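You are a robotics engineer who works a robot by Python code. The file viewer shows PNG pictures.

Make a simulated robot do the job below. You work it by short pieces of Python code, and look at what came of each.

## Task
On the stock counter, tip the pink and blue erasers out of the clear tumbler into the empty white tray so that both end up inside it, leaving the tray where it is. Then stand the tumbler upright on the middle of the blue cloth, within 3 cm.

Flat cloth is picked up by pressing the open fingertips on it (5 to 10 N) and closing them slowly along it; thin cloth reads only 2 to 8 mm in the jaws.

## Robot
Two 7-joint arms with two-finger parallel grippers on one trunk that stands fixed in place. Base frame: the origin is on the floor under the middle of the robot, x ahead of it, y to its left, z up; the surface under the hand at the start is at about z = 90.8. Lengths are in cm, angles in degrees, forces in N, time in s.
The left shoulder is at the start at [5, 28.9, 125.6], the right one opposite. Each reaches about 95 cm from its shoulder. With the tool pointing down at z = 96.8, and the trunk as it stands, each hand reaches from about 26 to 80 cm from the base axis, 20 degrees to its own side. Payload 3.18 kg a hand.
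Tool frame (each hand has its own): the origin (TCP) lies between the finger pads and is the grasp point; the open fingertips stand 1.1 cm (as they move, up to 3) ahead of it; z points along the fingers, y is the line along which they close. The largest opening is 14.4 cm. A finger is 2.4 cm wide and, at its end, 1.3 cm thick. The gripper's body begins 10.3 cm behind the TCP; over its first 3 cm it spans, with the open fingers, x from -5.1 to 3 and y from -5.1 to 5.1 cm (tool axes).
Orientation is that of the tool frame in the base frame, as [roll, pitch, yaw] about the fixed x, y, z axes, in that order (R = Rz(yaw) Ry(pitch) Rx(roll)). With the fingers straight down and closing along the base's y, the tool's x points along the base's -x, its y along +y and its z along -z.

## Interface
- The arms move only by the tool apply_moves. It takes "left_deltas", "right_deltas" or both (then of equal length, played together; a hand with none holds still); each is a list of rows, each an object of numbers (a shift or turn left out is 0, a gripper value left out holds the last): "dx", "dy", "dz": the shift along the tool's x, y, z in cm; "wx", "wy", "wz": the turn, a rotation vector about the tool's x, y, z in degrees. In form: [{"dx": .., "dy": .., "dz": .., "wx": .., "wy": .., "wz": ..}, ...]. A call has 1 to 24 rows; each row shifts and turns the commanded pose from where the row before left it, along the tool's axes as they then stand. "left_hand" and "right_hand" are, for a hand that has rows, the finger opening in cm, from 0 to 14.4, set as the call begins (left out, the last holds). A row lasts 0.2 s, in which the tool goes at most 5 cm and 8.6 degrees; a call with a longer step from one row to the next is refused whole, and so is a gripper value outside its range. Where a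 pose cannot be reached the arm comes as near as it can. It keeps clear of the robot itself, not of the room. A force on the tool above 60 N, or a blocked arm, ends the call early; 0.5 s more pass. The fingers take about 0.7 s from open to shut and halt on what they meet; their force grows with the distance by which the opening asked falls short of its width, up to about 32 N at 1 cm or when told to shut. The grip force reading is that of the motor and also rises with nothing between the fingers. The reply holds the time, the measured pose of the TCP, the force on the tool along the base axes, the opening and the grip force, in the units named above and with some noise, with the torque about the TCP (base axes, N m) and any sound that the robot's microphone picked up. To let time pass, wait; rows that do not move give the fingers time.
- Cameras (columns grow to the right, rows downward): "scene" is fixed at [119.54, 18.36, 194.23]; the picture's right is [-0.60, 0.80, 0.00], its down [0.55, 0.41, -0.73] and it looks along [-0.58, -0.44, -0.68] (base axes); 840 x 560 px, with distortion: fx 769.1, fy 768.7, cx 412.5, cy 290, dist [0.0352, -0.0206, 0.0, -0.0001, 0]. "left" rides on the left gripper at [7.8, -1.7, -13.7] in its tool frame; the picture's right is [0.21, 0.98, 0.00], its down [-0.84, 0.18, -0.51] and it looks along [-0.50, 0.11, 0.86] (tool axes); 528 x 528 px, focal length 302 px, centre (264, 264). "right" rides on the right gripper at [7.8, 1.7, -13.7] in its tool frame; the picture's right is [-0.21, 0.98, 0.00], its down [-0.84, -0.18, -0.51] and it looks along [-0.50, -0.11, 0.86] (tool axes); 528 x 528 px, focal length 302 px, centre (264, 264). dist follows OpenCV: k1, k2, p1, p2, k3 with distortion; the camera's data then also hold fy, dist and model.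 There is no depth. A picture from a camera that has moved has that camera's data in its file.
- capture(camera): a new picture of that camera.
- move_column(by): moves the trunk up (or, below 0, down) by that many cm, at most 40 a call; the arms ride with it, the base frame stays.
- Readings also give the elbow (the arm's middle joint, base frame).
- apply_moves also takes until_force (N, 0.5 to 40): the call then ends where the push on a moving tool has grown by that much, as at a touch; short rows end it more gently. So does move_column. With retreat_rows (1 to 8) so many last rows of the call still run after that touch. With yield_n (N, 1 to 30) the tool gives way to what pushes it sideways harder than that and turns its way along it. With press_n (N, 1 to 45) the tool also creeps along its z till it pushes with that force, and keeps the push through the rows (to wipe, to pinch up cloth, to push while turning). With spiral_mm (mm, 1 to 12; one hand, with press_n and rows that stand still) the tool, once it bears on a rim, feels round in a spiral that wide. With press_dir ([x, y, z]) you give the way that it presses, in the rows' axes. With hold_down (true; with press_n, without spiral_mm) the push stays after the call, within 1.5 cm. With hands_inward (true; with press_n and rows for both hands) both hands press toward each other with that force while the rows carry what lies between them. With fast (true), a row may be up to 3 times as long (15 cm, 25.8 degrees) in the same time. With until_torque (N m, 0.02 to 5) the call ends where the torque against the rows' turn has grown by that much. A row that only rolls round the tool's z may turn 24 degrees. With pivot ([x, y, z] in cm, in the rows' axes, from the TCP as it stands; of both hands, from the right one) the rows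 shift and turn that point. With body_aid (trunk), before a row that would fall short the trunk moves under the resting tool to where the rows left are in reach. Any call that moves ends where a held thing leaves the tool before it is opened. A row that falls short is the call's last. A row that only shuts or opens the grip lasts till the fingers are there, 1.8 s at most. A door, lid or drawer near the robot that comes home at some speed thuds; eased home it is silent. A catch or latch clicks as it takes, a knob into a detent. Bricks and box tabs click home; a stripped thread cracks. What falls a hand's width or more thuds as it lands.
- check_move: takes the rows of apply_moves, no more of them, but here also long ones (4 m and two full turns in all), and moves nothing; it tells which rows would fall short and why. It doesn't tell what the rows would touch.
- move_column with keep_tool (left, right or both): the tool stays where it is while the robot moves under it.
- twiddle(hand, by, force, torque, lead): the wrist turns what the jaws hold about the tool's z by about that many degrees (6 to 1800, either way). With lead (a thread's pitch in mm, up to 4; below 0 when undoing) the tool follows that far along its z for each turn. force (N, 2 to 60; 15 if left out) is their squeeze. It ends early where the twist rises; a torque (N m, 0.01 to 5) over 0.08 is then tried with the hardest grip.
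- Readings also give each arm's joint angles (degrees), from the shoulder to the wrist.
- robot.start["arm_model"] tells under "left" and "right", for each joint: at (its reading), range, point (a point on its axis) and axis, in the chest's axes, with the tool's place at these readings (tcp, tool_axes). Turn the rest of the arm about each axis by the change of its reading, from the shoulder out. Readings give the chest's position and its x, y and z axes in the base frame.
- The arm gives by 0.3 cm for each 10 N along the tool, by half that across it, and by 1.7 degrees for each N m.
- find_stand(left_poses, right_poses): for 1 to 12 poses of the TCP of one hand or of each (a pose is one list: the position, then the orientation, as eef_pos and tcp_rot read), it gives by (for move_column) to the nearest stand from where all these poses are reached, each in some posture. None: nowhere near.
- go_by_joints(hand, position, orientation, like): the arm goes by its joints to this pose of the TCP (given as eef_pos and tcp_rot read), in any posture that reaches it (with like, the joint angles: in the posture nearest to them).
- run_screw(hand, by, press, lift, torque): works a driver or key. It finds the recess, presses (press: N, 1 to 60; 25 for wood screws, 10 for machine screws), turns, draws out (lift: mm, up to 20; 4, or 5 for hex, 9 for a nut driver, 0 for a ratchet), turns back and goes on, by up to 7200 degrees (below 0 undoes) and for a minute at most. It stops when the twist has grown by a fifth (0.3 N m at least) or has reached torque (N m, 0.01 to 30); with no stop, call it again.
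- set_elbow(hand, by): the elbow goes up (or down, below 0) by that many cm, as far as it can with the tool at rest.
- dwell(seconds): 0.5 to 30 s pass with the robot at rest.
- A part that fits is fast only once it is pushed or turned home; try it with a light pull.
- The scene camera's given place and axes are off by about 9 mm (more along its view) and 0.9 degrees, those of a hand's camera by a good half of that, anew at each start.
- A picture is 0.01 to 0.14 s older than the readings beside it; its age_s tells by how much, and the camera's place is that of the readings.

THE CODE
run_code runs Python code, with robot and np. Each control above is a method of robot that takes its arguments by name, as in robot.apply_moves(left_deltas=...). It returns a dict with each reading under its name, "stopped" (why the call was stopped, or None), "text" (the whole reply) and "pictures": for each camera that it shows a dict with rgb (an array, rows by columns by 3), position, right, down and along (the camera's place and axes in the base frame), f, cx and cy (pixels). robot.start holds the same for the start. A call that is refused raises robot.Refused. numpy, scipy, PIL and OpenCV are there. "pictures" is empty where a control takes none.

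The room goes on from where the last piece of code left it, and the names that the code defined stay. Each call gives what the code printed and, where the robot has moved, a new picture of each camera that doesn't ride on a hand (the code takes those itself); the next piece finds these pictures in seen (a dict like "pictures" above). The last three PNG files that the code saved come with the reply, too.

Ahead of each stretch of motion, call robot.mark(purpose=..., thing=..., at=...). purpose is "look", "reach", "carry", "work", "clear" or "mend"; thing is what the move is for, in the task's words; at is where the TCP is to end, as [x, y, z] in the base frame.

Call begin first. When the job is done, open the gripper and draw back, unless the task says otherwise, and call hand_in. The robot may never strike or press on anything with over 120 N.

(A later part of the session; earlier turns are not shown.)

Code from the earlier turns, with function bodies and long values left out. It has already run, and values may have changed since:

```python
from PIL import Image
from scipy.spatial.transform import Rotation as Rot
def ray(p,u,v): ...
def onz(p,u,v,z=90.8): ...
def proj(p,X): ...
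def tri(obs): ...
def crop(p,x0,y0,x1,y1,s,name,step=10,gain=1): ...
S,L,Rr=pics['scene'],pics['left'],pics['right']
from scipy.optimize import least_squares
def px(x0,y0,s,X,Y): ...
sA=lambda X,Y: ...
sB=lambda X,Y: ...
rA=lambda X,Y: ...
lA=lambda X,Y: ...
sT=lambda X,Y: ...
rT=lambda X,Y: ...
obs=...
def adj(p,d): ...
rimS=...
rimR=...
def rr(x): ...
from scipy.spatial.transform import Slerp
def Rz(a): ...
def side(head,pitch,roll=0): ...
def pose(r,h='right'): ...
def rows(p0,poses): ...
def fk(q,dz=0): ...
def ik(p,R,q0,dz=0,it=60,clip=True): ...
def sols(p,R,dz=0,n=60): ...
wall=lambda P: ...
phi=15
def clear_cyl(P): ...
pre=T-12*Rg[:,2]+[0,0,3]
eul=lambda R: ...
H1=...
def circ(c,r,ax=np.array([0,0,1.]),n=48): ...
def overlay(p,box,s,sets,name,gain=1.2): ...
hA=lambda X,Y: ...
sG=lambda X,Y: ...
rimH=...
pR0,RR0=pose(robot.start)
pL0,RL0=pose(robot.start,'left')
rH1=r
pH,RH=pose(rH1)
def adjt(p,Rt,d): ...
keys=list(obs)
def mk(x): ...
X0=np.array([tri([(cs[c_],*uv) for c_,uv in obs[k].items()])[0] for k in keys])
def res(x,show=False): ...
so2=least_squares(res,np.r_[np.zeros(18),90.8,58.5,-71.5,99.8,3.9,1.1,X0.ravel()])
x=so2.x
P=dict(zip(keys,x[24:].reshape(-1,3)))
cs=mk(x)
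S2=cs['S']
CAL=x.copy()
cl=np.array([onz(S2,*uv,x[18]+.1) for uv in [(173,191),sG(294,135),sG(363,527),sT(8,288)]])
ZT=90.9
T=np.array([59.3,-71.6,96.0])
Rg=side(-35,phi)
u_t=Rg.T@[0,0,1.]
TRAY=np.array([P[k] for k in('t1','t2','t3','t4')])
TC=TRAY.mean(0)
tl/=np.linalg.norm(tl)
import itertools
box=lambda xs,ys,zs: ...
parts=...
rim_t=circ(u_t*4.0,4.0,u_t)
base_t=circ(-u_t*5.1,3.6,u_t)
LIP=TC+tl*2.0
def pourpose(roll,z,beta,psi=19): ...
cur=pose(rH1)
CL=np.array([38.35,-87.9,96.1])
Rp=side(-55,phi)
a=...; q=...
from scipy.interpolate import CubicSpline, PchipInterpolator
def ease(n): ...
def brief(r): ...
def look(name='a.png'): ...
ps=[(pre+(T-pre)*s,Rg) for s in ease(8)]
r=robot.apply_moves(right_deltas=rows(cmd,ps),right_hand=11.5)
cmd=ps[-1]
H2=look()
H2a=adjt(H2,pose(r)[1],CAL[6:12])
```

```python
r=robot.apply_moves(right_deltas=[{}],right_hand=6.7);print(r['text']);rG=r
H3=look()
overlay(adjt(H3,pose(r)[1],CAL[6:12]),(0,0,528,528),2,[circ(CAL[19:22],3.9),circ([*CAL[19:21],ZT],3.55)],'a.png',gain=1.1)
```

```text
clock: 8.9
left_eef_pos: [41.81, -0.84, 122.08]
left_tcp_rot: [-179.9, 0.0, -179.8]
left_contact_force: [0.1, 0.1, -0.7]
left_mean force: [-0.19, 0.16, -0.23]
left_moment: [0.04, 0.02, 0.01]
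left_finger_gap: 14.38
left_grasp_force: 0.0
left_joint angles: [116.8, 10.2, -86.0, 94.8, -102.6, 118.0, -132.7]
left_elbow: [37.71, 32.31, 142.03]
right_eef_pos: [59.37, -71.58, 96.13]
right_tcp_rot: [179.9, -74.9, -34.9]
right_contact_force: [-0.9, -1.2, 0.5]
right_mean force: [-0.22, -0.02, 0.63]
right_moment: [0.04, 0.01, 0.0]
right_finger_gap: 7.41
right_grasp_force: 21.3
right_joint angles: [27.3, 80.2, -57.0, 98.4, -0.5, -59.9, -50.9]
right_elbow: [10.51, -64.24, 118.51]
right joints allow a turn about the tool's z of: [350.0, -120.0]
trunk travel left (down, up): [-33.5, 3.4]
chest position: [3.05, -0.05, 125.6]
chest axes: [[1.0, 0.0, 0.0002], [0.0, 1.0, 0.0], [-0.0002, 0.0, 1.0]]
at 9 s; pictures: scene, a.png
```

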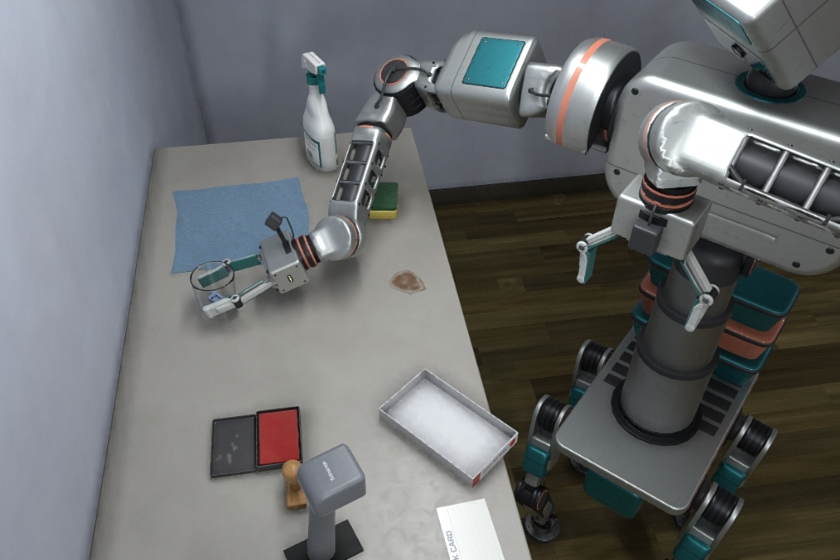

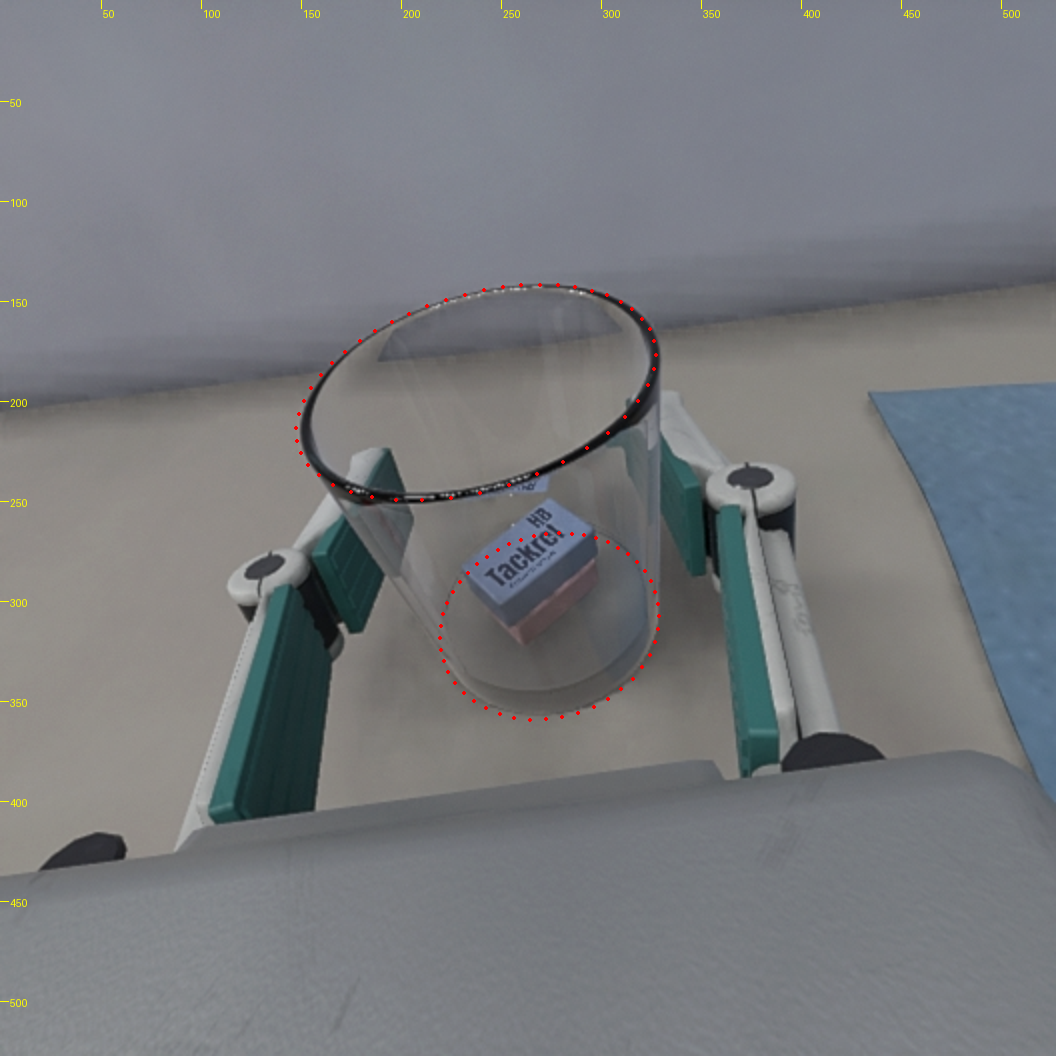

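```python
def spline(keys,n,w=0.5,prof=None):
    # keys: rows of [x,y,z,head,pitch,roll]; smooth path with eased ends
    K=np.array(keys,float);d=np.r_[0,np.cumsum(np.linalg.norm(np.diff(K*[1,1,1,w,w,w],axis=0),axis=1))]
    f=PchipInterpolator(d,K)
    t=(np.arange(n)+.5)/n;v=np.minimum(1,np.minimum(t/.28,(1-t)/.28)) if prof is None else prof(t)
    s=np.cumsum(v)/v.sum()
    return [(k[:3],side(*k[3:])) for k in f(s*d[-1])]
def steps(rw): return max(np.linalg.norm([a['dx'],a['dy'],a['dz']]) for a in rw),max(np.linalg.norm([a['wx'],a['wy'],a['wz']]) for a in rw)
PSI=14
p30=pourpose(20,103.3,15,PSI)[0]
ps=spline([[*T,-35,15,0],[59.1,-70.3,100,-34,15,0],[58.3,-60,103.5,-24,15,0],[56.8,-35,104,-1,15,0],[*p30,PSI,15,20]],20)
rw=rows(cmd,ps);print(steps(rw),p30,robot.check_move(right_deltas=rw)['text'])
robot.mark(purpose='carry',thing='clear tumbler',at=p30.tolist())
r=robot.apply_moves(right_deltas=rw);cmd=ps[-1];brief(r)
H4=look();rH4=r
def show(H,r,name='a.png'):
    p,R=pose(r)
    overlay(adjt(H,R,CAL[6:12]),(0,0,528,528),2,[p+circ(u_t*3.85,3.9,u_t)@R.T,p+circ(-u_t*5.2,3.55,u_t)@R.T,TRAY],name,gain=1.0)
show(H4,r)
```

```text
(np.float64(4.666165381628161), np.float64(4.510947779479957)) [ 55.59 -14.54 103.3 ] every row is in reach
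{'stopped': 'stopped in row 9 (right hand): the held thing left the tool; the commanded pose is now the measured one', 'clock': 11.1, 'right_eef_pos': [57.73, -51.16, 103.83], 'right_tcp_rot': [-179.7, -75.0, -16.1], 'right_contact_force': [0.0, 0.1, -0.2], 'right_moment': [-0.02, -0.06, -0.01], 'right_finger_gap': 6.69, 'right_grasp_force': 0.1, 'right_joint angles': [28.2, 84.2, -54.0, 127.4, 5.4, -67.6, -60.8], 'right_elbow': [9.58, -64.95, 121.02], "right joints allow a turn about the tool's z of": [340.0, -110.0]}
at 11 s; pictures: scene, a.png
```

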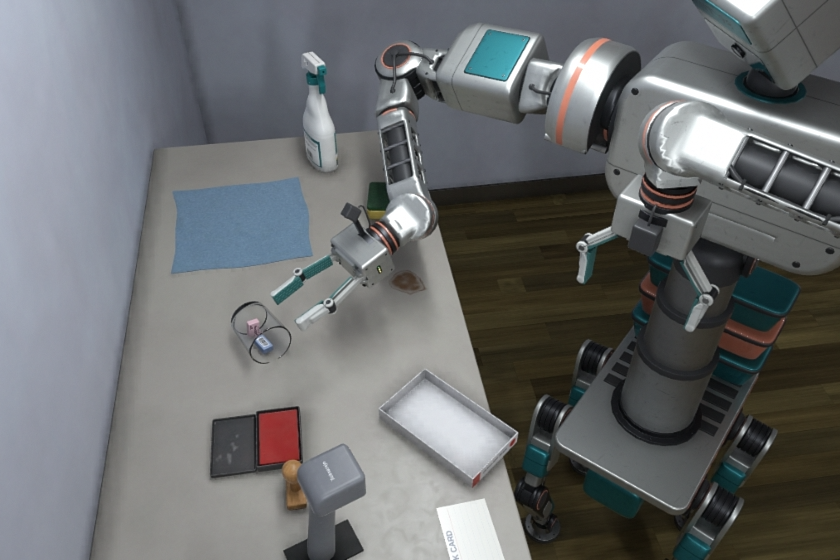

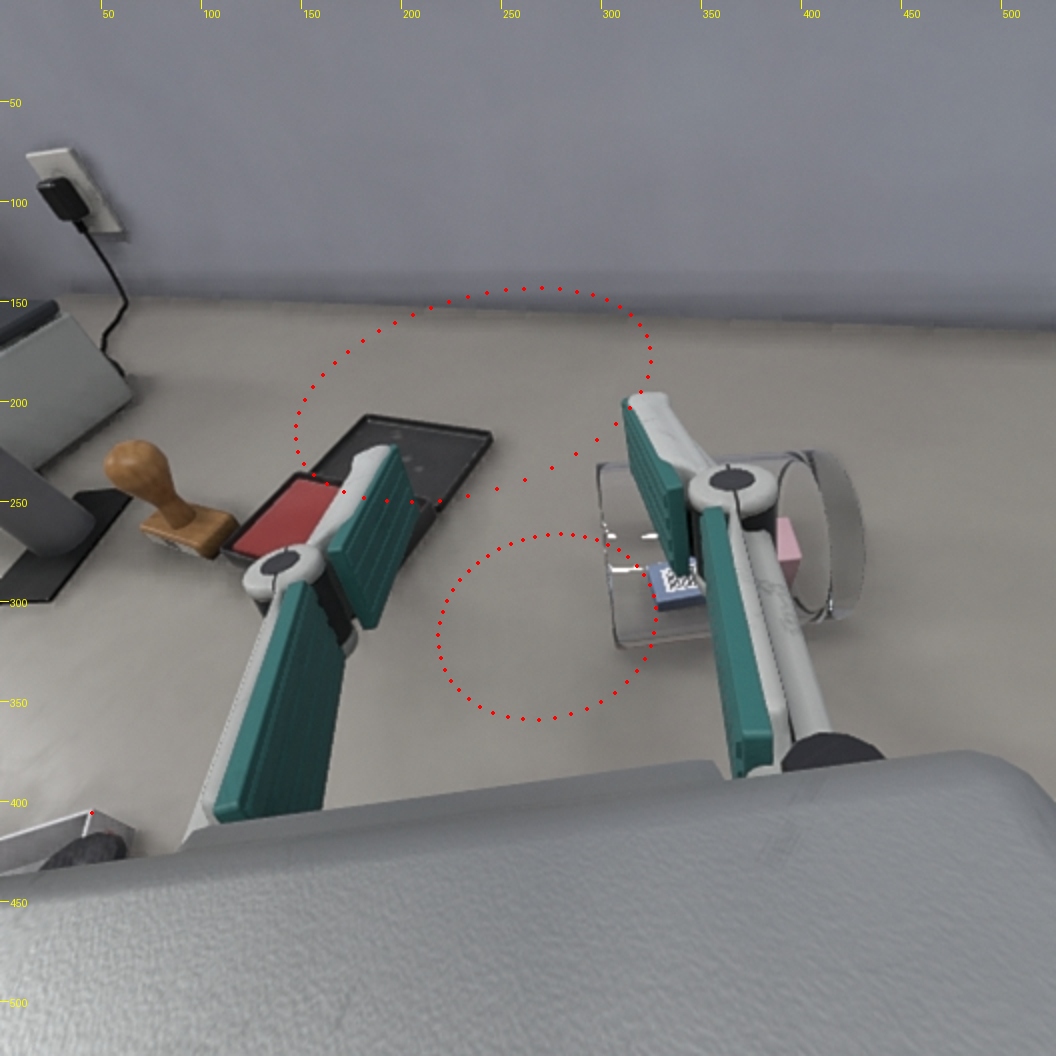

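```python
print(rH4['text'])
S4=seen['scene']
c=robot.capture(camera='scene');S5=c['pictures']['scene'];print(c['text'])
H5=robot.capture(camera='right')['pictures']['right']
a=crop(S4,210,280,320,380,7,'t.png');b=crop(S5,210,280,320,380,7,'t.png')
im=Image.new('RGB',(a.width*2,a.height));im.paste(a,(0,0));im.paste(b,(a.width,0));im.save('a.png')
crop(H5,260,190,470,360,5,'b.png',gain=1.2)
import os;os.remove('t.png')
```

```text
clock: 11.1
left_eef_pos: [41.82, -0.85, 122.08]
left_tcp_rot: [-179.9, 0.0, -179.8]
left_contact_force: [0.3, 0.1, 1.6]
left_moment: [-0.01, -0.03, 0.01]
left_finger_gap: 14.38
left_grasp_force: 0.0
left_joint angles: [116.8, 10.2, -86.1, 94.8, -102.6, 118.0, -132.7]
left_elbow: [37.71, 32.31, 142.03]
right_eef_pos: [57.73, -51.16, 103.83]
right_tcp_rot: [-179.7, -75.0, -16.1]
right_contact_force: [0.0, 0.1, -0.2]
right_moment: [-0.02, -0.06, -0.01]
right_finger_gap: 6.69
right_grasp_force: 0.1
right_joint angles: [28.2, 84.2, -54.0, 127.4, 5.4, -67.6, -60.8]
right_elbow: [9.58, -64.95, 121.02]
right joints allow a turn about the tool's z of: [340.0, -110.0]
trunk travel left (down, up): [-33.5, 3.4]
chest position: [3.06, -0.06, 125.6]
chest axes: [[1.0, 0.0, 0.0001], [0.0, 1.0, 0.0001], [-0.0001, -0.0001, 1.0]]
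stopped in row 9 (right hand): the held thing left the tool; the commanded pose is now the measured one
taken
at 11 s; pictures: a.png, b.png
```

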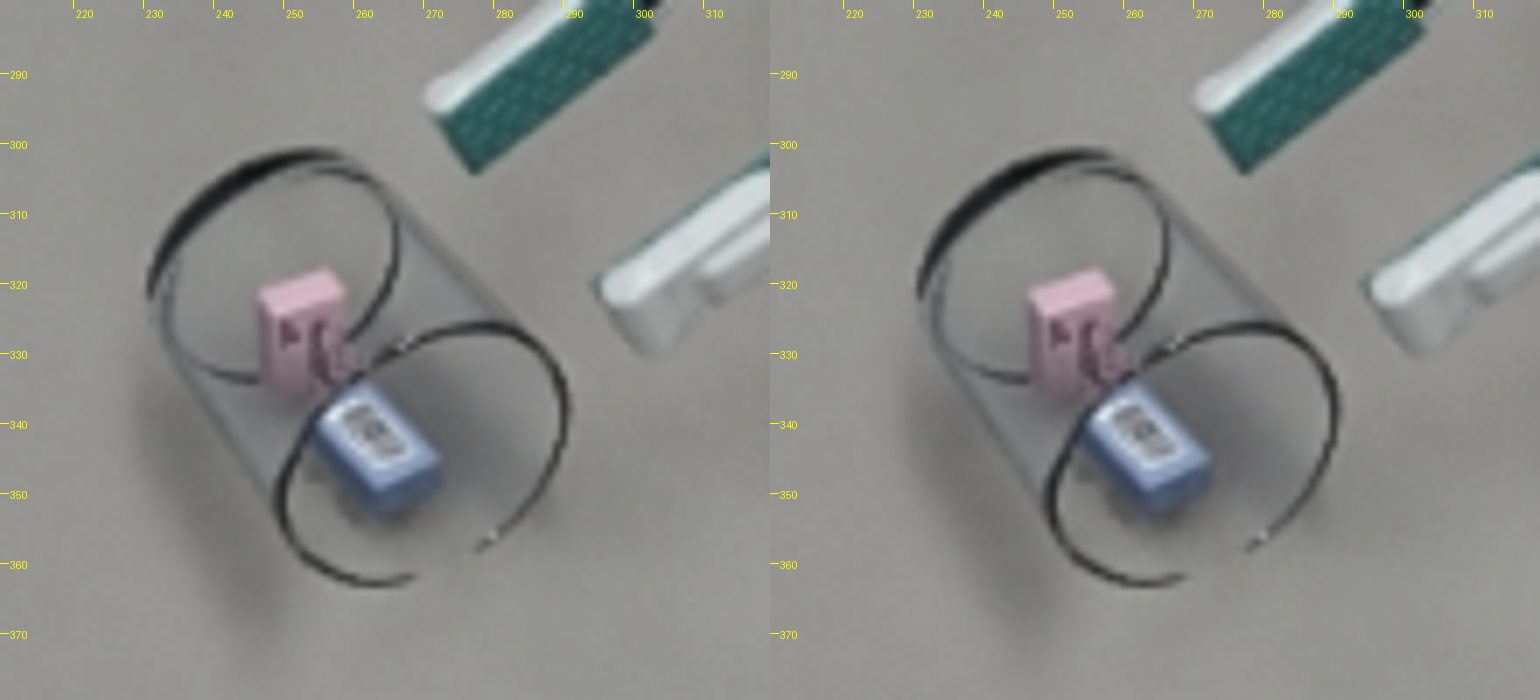

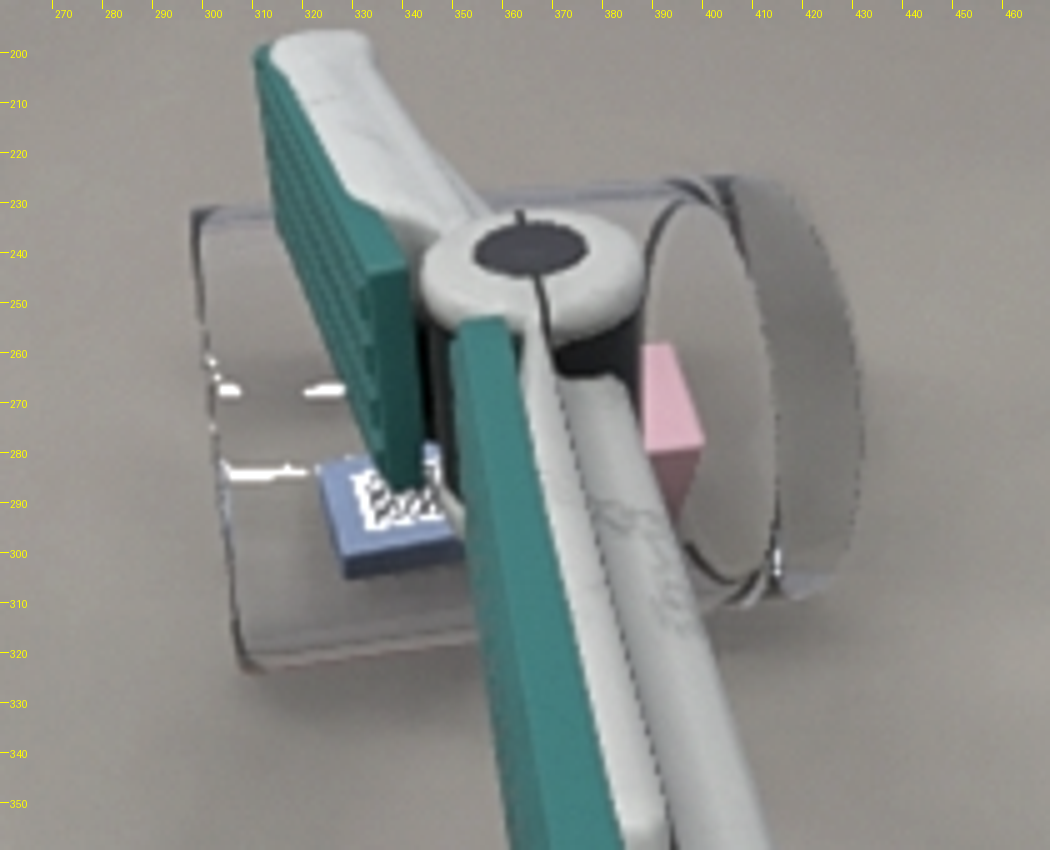

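```python
sF=lambda X,Y:px(210,280,7,X,Y); hF=lambda X,Y:px(260,190,5,X,Y)
H5a=adjt(H5,pose(rH4)[1],CAL[6:12])
rS=[sF(*a) for a in[(282,505),(297,450),(330,405),(400,346),(480,326),(530,341),(560,380),(565,420),(550,472),(510,525),(410,578),(370,583),(320,570),(292,542)]]
rHh=[hF(*a) for a in[(196,220),(202,310),(214,410),(226,520),(236,620),(246,665)]]
bS=[sF(*a) for a in[(148,290),(170,232),(210,190),(260,159),(310,148)]]
bH=[hF(*a) for a in[(770,185),(820,245),(852,335),(865,440),(855,540),(825,590)]]
def model(x):
    a,e=np.radians(x[3:5]);u=np.array([np.cos(a)*np.cos(e),np.sin(a)*np.cos(e),np.sin(e)])
    return circ(x[:3]+u*4.5,3.9,u,720),circ(x[:3]-u*4.5,3.48,u,720),u
def rf(x):
    rim,base,u=model(x);r=[]
    for p,pts,C,w in((S2,rS,rim,1),(H5a,rHh,rim,.5),(S2,bS,base,.7),(H5a,bH,base,.4)):
        Q=proj(p,C)
        for uv in pts:
            i=np.argmin(np.linalg.norm(Q-uv,axis=1));t=Q[(i+1)%720]-Q[i-1];t/=np.linalg.norm(t);d=uv-Q[i];r.append(w*(t[0]*d[1]-t[1]*d[0]))
    return r
g=onz(S2,260,331,94.6);print(g)
f=least_squares(rf,[*g,72,3]);print(f.x,np.std(f.fun));LY=f.x
rim,base,uL=model(LY)
overlay(H5a,(260,190,470,360),5,[rim[::15],base[::15]],'b.png');overlay(adj(S5,CAL[:6]),(210,280,320,380),7,[rim[::15],base[::15]],'a.png')
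print('wall dist',wall(LY[:3]))
```

```text
[ 60.88 -59.07  94.6 ]
[ 60.85 -59.16  94.5   71.     3.49] 0.2523956790149384
wall dist 23.948695393848237
at 11 s; pictures: b.png, a.png
```

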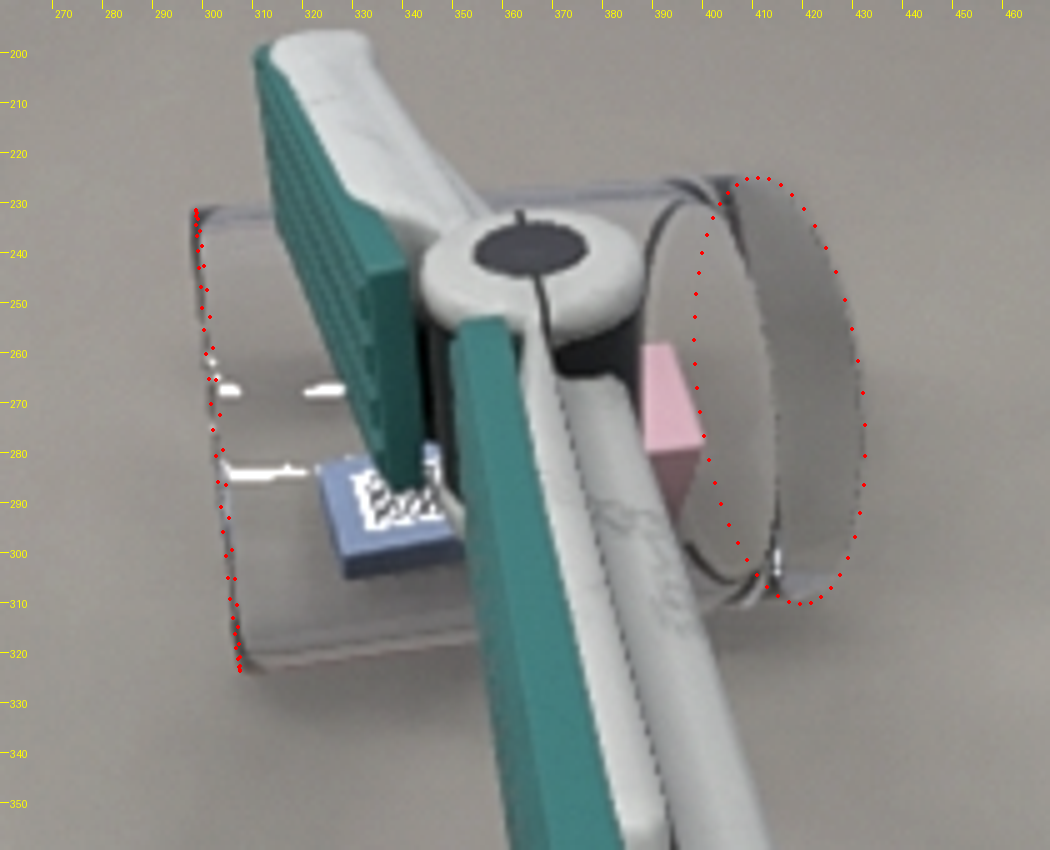

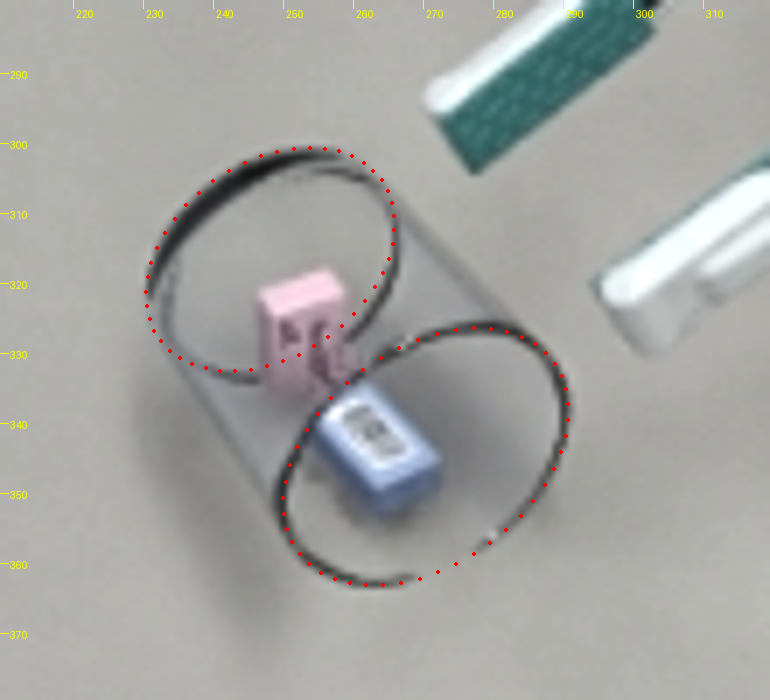

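```python
phi=17;u_t=np.array([np.cos(np.radians(phi)),0,-np.sin(np.radians(phi))])
HG=4.0
def cupR(head,elev,spin=0):
    # tool axes for cup axis at heading/elevation; spin>0 leans the hand to the cup's left (toward the robot)
    R=side(head,90+phi-elev);u=R@u_t
    return Rot.from_rotvec(-np.radians(spin)*u).as_matrix()@R
G=LY[:3]+uL*(HG-4.5);G[2]=94.6
RG=cupR(71,3);print(G,RG@u_t,uL,RG[:,2],cupR(84,0,20)[:,2])
parts['fing']=np.r_[box([-1.2,1.2],[-5.0,5.0],[3,1]),box([-1.5,1.5],[-5.9,5.9],[-1,-3,-4.3])]
parts['rim']=circ(u_t*(9-HG),4.0,u_t);parts['base']=circ(-u_t*HG,3.5,u_t)
def pour2(elev,lip,head=84,spin=0):
    R=cupR(head,elev,spin);u=R@u_t;dn=np.array([0,0,-1.])+u[2]*u;dn/=np.linalg.norm(dn)
    return np.array(lip)-(9-HG)*u-4*dn,R
pL,RL=pose(rH4,'left')
Lp=np.array([pL+RL@a for a in np.r_[box([-1.2,1.2],[-8.5,8.5],[1.1]),box([-1.5,1.5],[-9.5,9.5],[-5]),box([-5.1,3],[-5.1,5.1],[-10.3,-16])]])
def sim(a,ps,q,sub=15,every=1):
    q=np.array(q,float)
    for i,b in enumerate(ps):
        sl=Slerp([0,1],Rot.from_matrix([a[1],b[1]]))
        for s in np.linspace(0,1,sub+1)[1:]:q,e=ik(a[0]+(b[0]-a[0])*s,sl(s).as_matrix(),q)
        x,Q,pts,_=fk(q);arm=np.r_[np.linspace(pts[3],pts[4],5),np.linspace(pts[4],pts[5],10),np.linspace(pts[5],x,10)]
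        if i%every==0 or i==len(ps)-1:print(q.round(0),round(e,1),'elb',pts[3].round(0),'wr',pts[5].round(0),'dLeft',np.linalg.norm(arm[:,None]-Lp,axis=2).min().round(0),{k:round(float((b[0]+v@b[1].T)[:,2].min()),1) for k,v in parts.items()})
        a=b
    return q
cur=pose(rH4)
lip=TC-tl*2;lip[2]=93.3
CL=np.array([38.35,-87.9,95.1]);Rp=side(-50,phi)
for spin in(0,25):
    ps=[(G-8*RG[:,2],RG),(G,RG),(G+[0,3,5],cupR(72,15)),pour2(5,lip+[0,0,3],84,spin),pour2(-25,lip,84,spin),pour2(-45,lip,84,spin),(np.array([54,-45,103.]),cupR(60,30,50)),(CL+[0,0,3],Rp),(CL,Rp),(CL-12*Rp[:,2]+[0,0,5],Rp)]
    print(spin,robot.check_move(right_deltas=rows(cur,ps))['text']);sim(cur,ps,rH4['right_joint angles'])
```

```text
[ 60.69 -59.64  94.6 ] [0.33 0.94 0.05] [0.32 0.94 0.06] [-0.08 -0.23 -0.97] [ 0.29 -0.32 -0.9 ]
0 right hand would fall short: row 1, 2, 3, 4 (row 1: joint 6, 7 at its end (1 is at the shoulder); short by 0.9 cm and 10.0 degrees; another posture of the arm reaches the last pose; with body_aid the robot looks for a place from which the rows are in reach)
[  63.   41.  -30.   64.  112. -164. -172.] 2.8 elb [ 32. -51. 115.] wr [ 63. -52. 127.] dLeft 43.0 {'fing': 99.2, 'body': 111.6, 'cam': 112.7, 'wrist': 125.3, 'rim': 98.6, 'base': 98.7}
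[  54.   41.  -26.   62.   90. -144. -172.] 9.3 elb [ 30. -52. 111.] wr [ 63. -54. 119.] dLeft 45.0 {'fing': 91.4, 'body': 103.9, 'cam': 104.9, 'wrist': 117.5, 'rim': 90.9, 'base': 90.9}
[  55.   37.  -11.   66.  112. -164. -172.] 4.7 elb [ 31. -50. 111.] wr [ 61. -56. 125.] dLeft 43.0 {'fing': 96.6, 'body': 109.8, 'cam': 112.5, 'wrist': 124.4, 'rim': 97.0, 'base': 95.2}
[  69.   36.  -62.   96.  137. -158. -144.] 0.0 elb [ 35. -48. 116.] wr [ 56. -24. 124.] dLeft 19.0 {'fing': 96.7, 'body': 109.3, 'cam': 110.6, 'wrist': 123.2, 'rim': 96.3, 'base': 96.0}
[  89.   19. -101.   83.  149. -163. -129.] 0.0 elb [ 40. -38. 124.] wr [ 58. -10. 118.] dLeft 13.0 {'fing': 96.0, 'body': 104.7, 'cam': 101.8, 'wrist': 113.9, 'rim': 93.3, 'base': 97.6}
[  95.    1. -125.   69.  161. -164. -128.] 0.0 elb [ 41. -27. 127.] wr [ 58.  -2. 111.] dLeft 10.0 {'fing': 97.2, 'body': 101.9, 'cam': 96.5, 'wrist': 106.5, 'rim': 93.3, 'base': 100.0}
[  61.   75.  -69.  133.   65. -102. -128.] 0.0 elb [ 16. -63. 121.] wr [ 37. -37. 120.] dLeft 28.0 {'fing': 97.3, 'body': 105.7, 'cam': 114.4, 'wrist': 115.9, 'rim': 102.0, 'base': 98.0}
[  57.  106. -101.  103.   -6.  -55.  -30.] 0.0 elb [ -1. -65. 129.] wr [ 23. -70. 105.] dLeft 65.0 {'fing': 96.1, 'body': 96.2, 'cam': 108.7, 'wrist': 100.2, 'rim': 103.1, 'base': 94.1}
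[  57.  102. -105.  100.   -8.  -57.  -25.] 0.0 elb [  1. -65. 127.] wr [ 23. -70. 102.] dLeft 65.0 {'fing': 93.1, 'body': 93.2, 'cam': 105.7, 'wrist': 97.2, 'rim': 100.1, 'base': 91.1}
[  56.  121. -101.  128.   -2.  -66.  -31.] 0.0 elb [ -9. -62. 134.] wr [ 16. -61. 111.] dLeft 58.0 {'fing': 101.6, 'body': 101.7, 'cam': 114.2, 'wrist': 105.7, 'rim': 108.6, 'base': 99.6}
25 right hand would fall short: row 1, 2, 3, 4 (row 1: joint 6, 7 at its end (1 is at the shoulder); short by 0.9 cm and 10.0 degrees; another posture of the arm reaches the last pose; with body_aid the robot looks for a place from which the rows are in reach)
[  63.   41.  -30.   64.  112. -164. -172.] 2.8 elb [ 32. -51. 115.] wr [ 63. -52. 127.] dLeft 43.0 {'fing': 99.2, 'body': 111.6, 'cam': 112.7, 'wrist': 125.3, 'rim': 98.6, 'base': 98.7}
[  54.   41.  -26.   62.   90. -144. -172.] 9.3 elb [ 30. -52. 111.] wr [ 63. -54. 119.] dLeft 45.0 {'fing': 91.4, 'body': 103.9, 'cam': 104.9, 'wrist': 117.5, 'rim': 90.9, 'base': 90.9}
[  55.   37.  -11.   66.  112. -164. -172.] 4.7 elb [ 31. -50. 111.] wr [ 61. -56. 125.] dLeft 43.0 {'fing': 96.6, 'body': 109.8, 'cam': 112.5, 'wrist': 124.4, 'rim': 97.0, 'base': 95.2}
[  51.   36.  -48.  118.  110. -162. -137.] 0.0 elb [ 30. -49. 108.] wr [ 46. -22. 122.] dLeft 13.0 {'fing': 94.9, 'body': 106.3, 'cam': 109.8, 'wrist': 119.6, 'rim': 96.3, 'base': 96.0}
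[  86.   25. -101.  105.  128. -164. -115.] 0.0 elb [ 39. -42. 122.] wr [ 47. -10. 116.] dLeft 7.0 {'fing': 94.4, 'body': 102.0, 'cam': 101.0, 'wrist': 111.5, 'rim': 93.3, 'base': 97.6}
[  96.    7. -123.   93.  141. -164. -113.] 0.0 elb [ 41. -31. 128.] wr [ 48.  -3. 110.] dLeft 7.0 {'fing': 95.9, 'body': 99.7, 'cam': 95.9, 'wrist': 104.8, 'rim': 93.3, 'base': 100.0}
[  62.   75.  -69.  133.   65. -101. -128.] 0.0 elb [ 16. -63. 121.] wr [ 37. -37. 120.] dLeft 28.0 {'fing': 97.3, 'body': 105.7, 'cam': 114.4, 'wrist': 115.9, 'rim': 102.0, 'base': 98.0}
[  57.  106. -102.  103.   -6.  -55.  -31.] 0.0 elb [ -1. -65. 129.] wr [ 23. -70. 105.] dLeft 65.0 {'fing': 96.1, 'body': 96.2, 'cam': 108.7, 'wrist': 100.2, 'rim': 103.1, 'base': 94.1}
[  57.  102. -105.  100.   -8.  -57.  -25.] 0.0 elb [  1. -65. 127.] wr [ 23. -70. 102.] dLeft 65.0 {'fing': 93.1, 'body': 93.2, 'cam': 105.7, 'wrist': 97.2, 'rim': 100.1, 'base': 91.1}
[  56.  121. -101.  128.   -2.  -66.  -32.] 0.0 elb [ -9. -62. 134.] wr [ 16. -61. 111.] dLeft 58.0 {'fing': 101.6, 'body': 101.7, 'cam': 114.2, 'wrist': 105.7, 'rim': 108.6, 'base': 99.6}
at 11 s; pictures: scene
```

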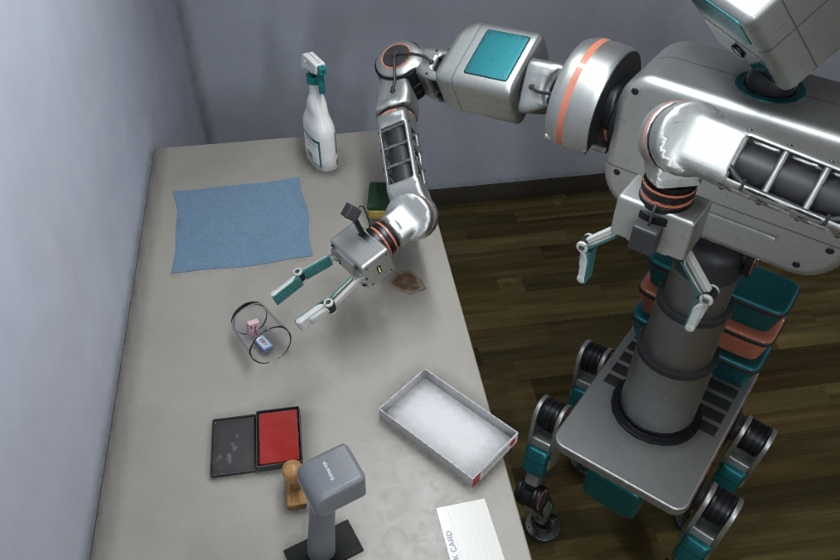

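```python
for spin in(0,15):
    print('spin',spin)
    for q in sols(G,cupR(71,3,spin),n=80): print('  ',q.round(0),fk(q)[2][3].round(0))
print('flipped')
for q in sols(G,side(71,90+30-3,180),n=60): print('  ',q.round(0),fk(q)[2][3].round(0))
```

```text
spin 0
   [ 83.  -7.  89.  62. -67. -94.  83.] [ 41. -28. 121.]
   [ 90.  -6. 102.  62. -84. -84.  80.] [ 42. -28. 125.]
   [  71.   -4.   67.   62.  -38. -111.   92.] [ 40. -29. 115.]
   [  59.    5.   40.   62.    2. -134.  113.] [ 37. -34. 109.]
   [  55.   11.   28.   62.   23. -144.  127.] [ 36. -37. 107.]
   [  51.   24.    6.   62.   62. -155.  151.] [ 33. -44. 107.]
   [  56.   42.  -31.   62.   92. -141.  161.] [ 30. -52. 112.]
   [ 109.   44. -144.   62.  134.  -83.  141.] [ 32. -53. 132.]
   [ 103.   49. -128.   62.  126.  -91.  146.] [ 31. -55. 130.]
   [  66.   50.  -55.   62.  101. -127.  159.] [ 29. -55. 117.]
   [  79.   -6.   81.   62.   61.  100. -157.] [ 41. -28. 119.]
   [  63.    1.   49.   62.   78.  126. -165.] [ 38. -32. 111.]
   [  57.    8.   34.   62.   86.  139. -167.] [ 36. -36. 108.]
   [  52.   18.   16.   62.   99.  152. -166.] [ 34. -41. 107.]
   [  56.   43.  -32.   62.  164.  141. -128.] [ 30. -52. 112.]
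   [ 109.   44. -144.   62.  -93.   82.  -86.] [ 32. -53. 132.]
   [ 102.   50. -125.   62. -111.   93.  -88.] [ 30. -55. 129.]
   [  68.   51.  -61.   62. -164.  125. -109.] [ 29. -55. 118.]
spin 15
   [ 80. -15.  88.  82. -57. -80.  68.] [ 41. -22. 120.]
   [ 93. -14. 106.  82. -76. -65.  62.] [ 41. -23. 126.]
   [ 69. -13.  72.  82. -40. -95.  77.] [ 39. -23. 114.]
   [  60.   -9.   57.   82.  -21. -109.   89.] [ 37. -26. 109.]
   [  49.    1.   38.   82.    6. -125.  108.] [ 34. -31. 104.]
   [  44.    9.   27.   82.   25. -135.  124.] [ 32. -36. 102.]
   [  39.   35.   -5.   82.   69. -139.  156.] [ 26. -50. 104.]
   [ 117.   52. -147.   82.  109.  -68.  157.] [ 27. -57. 134.]
   [  60.   59.  -57.   82.   90. -110.  164.] [ 24. -59. 117.]
   [-60. 131.  27.  82. 112. -63. 156.] [ 28. -55. 136.]
   [  69.  -13.   72.   82.   83.   94. -160.] [ 39. -23. 114.]
   [  50.   -1.   41.   82.   96.  123. -160.] [ 35. -31. 104.]
   [  43.   11.   24.   82.  107.  136. -156.] [ 31. -37. 102.]
   [  42.   45.  -20.   82.  164.  131. -113.] [ 25. -54. 108.]
   [ 116.   53. -146.   82. -109.   68.  -60.] [ 27. -57. 134.]
   [  57.   59.  -53.   82. -164.  112.  -89.] [ 24. -59. 116.]
   [ 102.   60. -120.   82. -126.   83.  -66.] [ 25. -59. 128.]
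flipped
   [ 85. -11.  97.  62. -91. -80. -93.] [ 41. -25. 122.]
   [ 73. -10.  73.  62. -62. -97. -89.] [ 40. -26. 116.]
   [ 107.    2.  145.   62. -157.  -60.  -74.] [ 40. -32. 134.]
   [  56.    3.   32.   62.   -7. -130.  -65.] [ 36. -33. 107.]
   [  51.   16.    9.   62.   34. -148.  -40.] [ 34. -39. 106.]
   [  51.   26.   -9.   62.   62. -155.  -22.] [ 32. -44. 107.]
   [  53.   33.  -23.   62.   77. -154.  -15.] [ 32. -48. 109.]
   [ 104.   41. -137.   62.  124.  -94.  -25.] [ 34. -51. 130.]
   [  63.   44.  -52.   62.   94. -140.  -12.] [ 31. -52. 115.]
   [  73.   47.  -73.   62.  101. -128.  -14.] [ 31. -54. 119.]
   [ 77. -11.  80.  62.  54.  91.  35.] [ 41. -25. 118.]
   [ 93.  -9. 113.  62.  30.  71.  50.] [ 41. -26. 127.]
   [ 67.  -7.  61.  62.  65. 106.  28.] [ 39. -27. 113.]
   [104.  -2. 135.  62.   5.  61.  66.] [ 41. -30. 132.]
   [ 50.  23.  -3.  62. 104. 154.  23.] [ 33. -43. 107.]
   [ 55.  36. -29.  62. 136. 151.  41.] [ 31. -49. 110.]
   [ 108.   38. -147.   62. -102.   88.  100.] [ 34. -50. 132.]
   [ 62.  43. -51.  62. 164. 141.  59.] [ 31. -52. 114.]
   [  77.   48.  -81.   62. -164.  125.   78.] [ 31. -54. 120.]
at 11 s; pictures: none, as the robot has not moved
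```

```python
qc=np.array(rH4['right_joint angles'])
hand=np.r_[parts['fing'],parts['body'],parts['cam'],parts['wrist']]
def dcup(X):
    d=X-LY[:3];a=d@uL;rad=np.linalg.norm(d-np.outer(a,uL),axis=1)
    return np.hypot(np.maximum(abs(a)-4.5,0),np.maximum(rad-4,0)).min()
def jpath(qa,qb,n=11,pts=hand):
    A,B=fk(qa)[0],fk(qb)[0];d=(B-A)/np.linalg.norm(B-A)
    for s in np.linspace(0,1,n):
        x,Q,pp,_=fk(qa+(qb-qa)*s);X=x+pts@Q.T
        print('  ',x.round(0),'z',Q[:,2],'x',Q[:,0],'minz',X[:,2].min().round(1),'cup',dcup(X).round(1),'wall',wall(X).min().round(0),'off',np.linalg.norm(np.cross(x-A,d)).round(0))
preG=G-11*RG[:,2]
for seed in([102,50,-125,62,-111,93,-88],[80,55,-85,62,-145,115,-100]):
    qg,e=ik(G,RG,seed);qp,e2=ik(preG,RG,qg);print(qg,qp,e,e2)
    jpath(qc,qp)
    ps=[(G,RG),(G+[0,3,5],cupR(72,15)),pour2(5,lip+[0,0,3],74),pour2(-25,lip,74),pour2(-45,lip,74),pour2(-40,lip+[0,-2,8],74)]
    qe=sim((preG,RG),ps,qp)
    ql,e=ik(CL+[0,0,6],Rp,[70,100,-110,103,-10,-55,-30]);print(ql,e);jpath(qe,ql,pts=np.r_[hand,parts['rim'],parts['base']])
```

```text
[ 101.51   49.63 -124.89   62.4  -110.92   92.62  -87.97] [ 113.21   47.23 -127.34   63.74 -112.36  104.93  -93.3 ] 0.00650839567856824 0.0006137377353953724
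   [ 58. -51. 104.] z [ 0.93 -0.26 -0.26] x [ 0.25 -0.07  0.97] minz 101.5 cup 3.7 wall 26.0 off 0.0
   [ 62. -47. 104.] z [ 0.98 -0.05 -0.21] x [ 0.2  -0.04  0.98] minz 101.0 cup 4.5 wall 26.0 off 6.0
   [ 65. -42. 104.] z [ 0.97  0.17 -0.18] x [0.18 0.04 0.98] minz 100.5 cup 7.8 wall 27.0 off 11.0
   [ 67. -37. 103.] z [ 0.9   0.38 -0.21] x [0.16 0.16 0.97] minz 99.7 cup 9.6 wall 30.0 off 15.0
   [ 67. -33. 101.] z [ 0.78  0.55 -0.3 ] x [0.13 0.32 0.94] minz 97.7 cup 10.0 wall 32.0 off 18.0
   [ 66. -31.  98.] z [ 0.63  0.64 -0.45] x [0.11 0.5  0.86] minz 94.2 cup 10.4 wall 34.0 off 19.0
   [ 66. -32.  95.] z [ 0.46  0.62 -0.64] x [0.09 0.69 0.72] minz 90.9 cup 10.1 wall 32.0 off 18.0
   [ 65. -36.  93.] z [ 0.3   0.48 -0.82] x [0.08 0.84 0.53] minz 89.2 cup 8.6 wall 29.0 off 17.0
   [ 64. -42.  94.] z [ 0.17  0.26 -0.95] x [0.11 0.95 0.28] minz 90.3 cup 6.5 wall 26.0 off 13.0
   [ 63. -50.  98.] z [ 0.04  0.01 -1.  ] x [0.18 0.98 0.01] minz 94.9 cup 3.6 wall 23.0 off 8.0
   [ 62. -57. 105.] z [-0.08 -0.23 -0.97] x [ 0.32  0.92 -0.24] minz 102.1 cup 4.9 wall 19.0 off 0.0
[ 101.   50. -125.   62. -111.   93.  -88.] 0.0 elb [ 30. -55. 129.] wr [ 63. -54. 119.] dLeft 46.0 {'fing': 91.4, 'body': 103.9, 'cam': 104.9, 'wrist': 117.5, 'rim': 90.9, 'base': 90.9}
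[ 106.   55. -120.   66. -105.   95.  -93.] 0.0 elb [ 28. -57. 131.] wr [ 61. -56. 125.] dLeft 47.0 {'fing': 96.6, 'body': 109.8, 'cam': 112.5, 'wrist': 124.4, 'rim': 97.0, 'base': 95.2}
[ 108.   36. -117.   96. -113.  101.  -50.] 0.0 elb [ 35. -48. 134.] wr [ 56. -24. 124.] dLeft 19.0 {'fing': 96.7, 'body': 109.3, 'cam': 110.6, 'wrist': 123.2, 'rim': 96.3, 'base': 96.0}
[ 107.    8. -133.   77. -115.  121.  -59.] 0.0 elb [ 40. -32. 134.] wr [ 60. -10. 118.] dLeft 14.0 {'fing': 96.0, 'body': 104.7, 'cam': 101.8, 'wrist': 113.9, 'rim': 93.3, 'base': 97.6}
[ 101.  -10. -147.   58. -121.  139.  -78.] 0.0 elb [ 40. -21. 130.] wr [ 62.  -3. 111.] dLeft 7.0 {'fing': 97.2, 'body': 101.9, 'cam': 96.5, 'wrist': 106.5, 'rim': 93.3, 'base': 100.0}
[ 114.   -2. -142.   70. -119.  138.  -78.] 0.0 elb [ 39. -26. 138.] wr [ 62.  -6. 121.] dLeft 11.0 {'fing': 104.9, 'body': 110.7, 'cam': 105.8, 'wrist': 116.6, 'rim': 101.3, 'base': 107.5}
[  69.31  109.54 -105.52  105.17   -1.53  -51.64  -42.44] 3.3547201707912996e-05
   [ 56. -27. 108.] z [-0.23 -0.81 -0.54] x [ 0.15  0.52 -0.84] minz 101.3 cup 24.6 wall 44.0 off 0.0
   [ 56. -30. 100.] z [-0.28 -0.62 -0.74] x [ 0.04  0.76 -0.65] minz 94.0 cup 19.4 wall 43.0 off 8.0
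   [ 55. -30.  93.] z [-0.31 -0.32 -0.89] x [ 0.05  0.93 -0.36] minz 88.1 cup 19.2 wall 43.0 off 15.0
   [ 54. -29.  88.] z [-0.27  0.02 -0.96] x [ 0.18  0.98 -0.03] minz 83.2 cup 19.3 wall 39.0 off 20.0
   [ 55. -28.  85.] z [-0.12  0.34 -0.93] x [0.37 0.89 0.28] minz 80.3 cup 15.3 wall 36.0 off 22.0
   [ 58. -30.  86.] z [ 0.14  0.54 -0.83] x [0.53 0.67 0.52] minz 80.3 cup 9.1 wall 34.0 off 22.0
   [ 61. -37.  87.] z [ 0.46  0.54 -0.7 ] x [0.62 0.37 0.69] minz 81.9 cup 4.7 wall 33.0 off 21.0
   [ 62. -48.  89.] z [ 0.73  0.35 -0.58] x [0.6  0.08 0.8 ] minz 84.3 cup 0.0 wall 25.0 off 20.0
   [ 59. -62.  92.] z [ 0.87  0.01 -0.49] x [ 0.48 -0.14  0.87] minz 87.3 cup 0.0 wall 18.0 off 17.0
   [ 51. -76.  96.] z [ 0.83 -0.39 -0.4 ] x [ 0.33 -0.24  0.91] minz 91.3 cup 8.6 wall 15.0 off 11.0
   [ 38. -88. 101.] z [ 0.61 -0.73 -0.29] x [ 0.19 -0.22  0.96] minz 97.1 cup 24.8 wall 16.0 off 0.0
[  79.77   53.07  -83.24   62.37 -144.23  113.1   -98.84] [  92.96   51.49  -88.17   63.73 -147.5   127.07 -105.59] 0.0006283865787676877 0.00045792424742584925
   [ 58. -51. 104.] z [ 0.93 -0.26 -0.26] x [ 0.25 -0.07  0.97] minz 101.5 cup 3.7 wall 26.0 off 0.0
   [ 63. -47. 106.] z [ 0.99 -0.03 -0.15] x [0.15 0.01 0.99] minz 102.8 cup 6.9 wall 26.0 off 7.0
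   [ 65. -42. 108.] z [ 0.97  0.21 -0.09] x [0.07 0.13 0.99] minz 103.6 cup 10.6 wall 27.0 off 13.0
   [ 67. -37. 108.] z [ 0.89  0.43 -0.13] x [-0.    0.29  0.96] minz 103.6 cup 11.7 wall 29.0 off 16.0
   [ 67. -34. 105.] z [ 0.77  0.58 -0.26] x [-0.06  0.47  0.88] minz 101.6 cup 11.3 wall 31.0 off 18.0
   [ 67. -34. 102.] z [ 0.64  0.62 -0.45] x [-0.1   0.65  0.75] minz 97.4 cup 10.7 wall 32.0 off 17.0
   [ 67. -36.  99.] z [ 0.5   0.54 -0.67] x [-0.1   0.81  0.58] minz 93.6 cup 9.3 wall 30.0 off 16.0
   [ 66. -41.  97.] z [ 0.36  0.37 -0.85] x [-0.07  0.93  0.37] minz 91.9 cup 6.9 wall 27.0 off 14.0
   [ 65. -47.  97.] z [ 0.22  0.14 -0.96] x [0.01 0.99 0.15] minz 93.0 cup 5.4 wall 24.0 off 11.0
   [ 64. -53. 100.] z [ 0.07 -0.07 -0.99] x [ 0.14  0.99 -0.06] minz 96.8 cup 0.4 wall 21.0 off 6.0
   [ 62. -57. 105.] z [-0.08 -0.23 -0.97] x [ 0.32  0.92 -0.24] minz 102.1 cup 4.9 wall 19.0 off 0.0
[  80.   53.  -83.   62. -145.  113.  -99.] 0.0 elb [ 29. -56. 122.] wr [ 63. -54. 119.] dLeft 47.0 {'fing': 91.4, 'body': 103.9, 'cam': 104.9, 'wrist': 117.5, 'rim': 90.9, 'base': 90.9}
[  82.   57.  -77.   66. -137.  116. -102.] 0.0 elb [ 27. -58. 123.] wr [ 61. -56. 125.] dLeft 48.0 {'fing': 96.6, 'body': 109.8, 'cam': 112.5, 'wrist': 124.4, 'rim': 97.0, 'base': 95.2}
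[  83.   40.  -83.   96. -147.  133.  -67.] 0.0 elb [ 35. -50. 123.] wr [ 56. -24. 124.] dLeft 19.0 {'fing': 96.7, 'body': 109.3, 'cam': 110.6, 'wrist': 123.2, 'rim': 96.3, 'base': 96.0}
[  95.   16. -111.   77. -153.  149.  -76.] 0.0 elb [ 41. -36. 127.] wr [ 60. -10. 118.] dLeft 15.0 {'fing': 96.0, 'body': 104.7, 'cam': 101.8, 'wrist': 113.9, 'rim': 93.3, 'base': 97.6}
[  97.   -4. -133.   58. -149.  158.  -91.] 0.0 elb [ 41. -24. 128.] wr [ 62.  -3. 111.] dLeft 10.0 {'fing': 97.2, 'body': 101.9, 'cam': 96.5, 'wrist': 106.5, 'rim': 93.3, 'base': 100.0}
[ 108.    4. -129.   70. -147.  159.  -92.] 0.0 elb [ 40. -29. 135.] wr [ 62.  -6. 121.] dLeft 12.0 {'fing': 104.9, 'body': 110.7, 'cam': 105.8, 'wrist': 116.6, 'rim': 101.3, 'base': 107.5}
[  69.31  109.54 -105.52  105.17   -1.53  -51.64  -42.44] 3.3547201707912996e-05
   [ 56. -27. 108.] z [-0.23 -0.81 -0.54] x [ 0.15  0.52 -0.84] minz 101.3 cup 24.6 wall 44.0 off 0.0
   [ 56. -32. 101.] z [-0.26 -0.68 -0.68] x [-0.01  0.71 -0.7 ] minz 95.4 cup 17.6 wall 41.0 off 6.0
   [ 55. -34.  94.] z [-0.29 -0.45 -0.84] x [-0.06  0.89 -0.45] minz 89.4 cup 15.3 wall 40.0 off 13.0
   [ 54. -34.  89.] z [-0.27 -0.13 -0.95] x [ 0.02  0.99 -0.14] minz 84.2 cup 15.7 wall 38.0 off 18.0
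   [ 54. -33.  85.] z [-0.15  0.21 -0.97] x [0.19 0.97 0.18] minz 80.5 cup 12.8 wall 35.0 off 21.0
   [ 56. -34.  85.] z [ 0.08  0.46 -0.88] x [0.38 0.8  0.45] minz 80.0 cup 8.2 wall 33.0 off 22.0
   [ 59. -39.  87.] z [ 0.4   0.53 -0.75] x [0.52 0.53 0.66] minz 81.8 cup 4.2 wall 32.0 off 20.0
   [ 61. -48.  90.] z [ 0.7   0.38 -0.6 ] x [0.56 0.23 0.8 ] minz 84.9 cup 0.0 wall 26.0 off 19.0
   [ 59. -62.  93.] z [ 0.88  0.05 -0.48] x [ 0.48 -0.04  0.87] minz 88.4 cup 0.0 wall 18.0 off 17.0
   [ 51. -76.  97.] z [ 0.85 -0.37 -0.39] x [ 0.34 -0.19  0.92] minz 92.3 cup 8.4 wall 14.0 off 11.0
   [ 38. -88. 101.] z [ 0.61 -0.73 -0.29] x [ 0.19 -0.22  0.96] minz 97.1 cup 24.8 wall 16.0 off 0.0
at 11 s; pictures: none, as the robot has not moved
```

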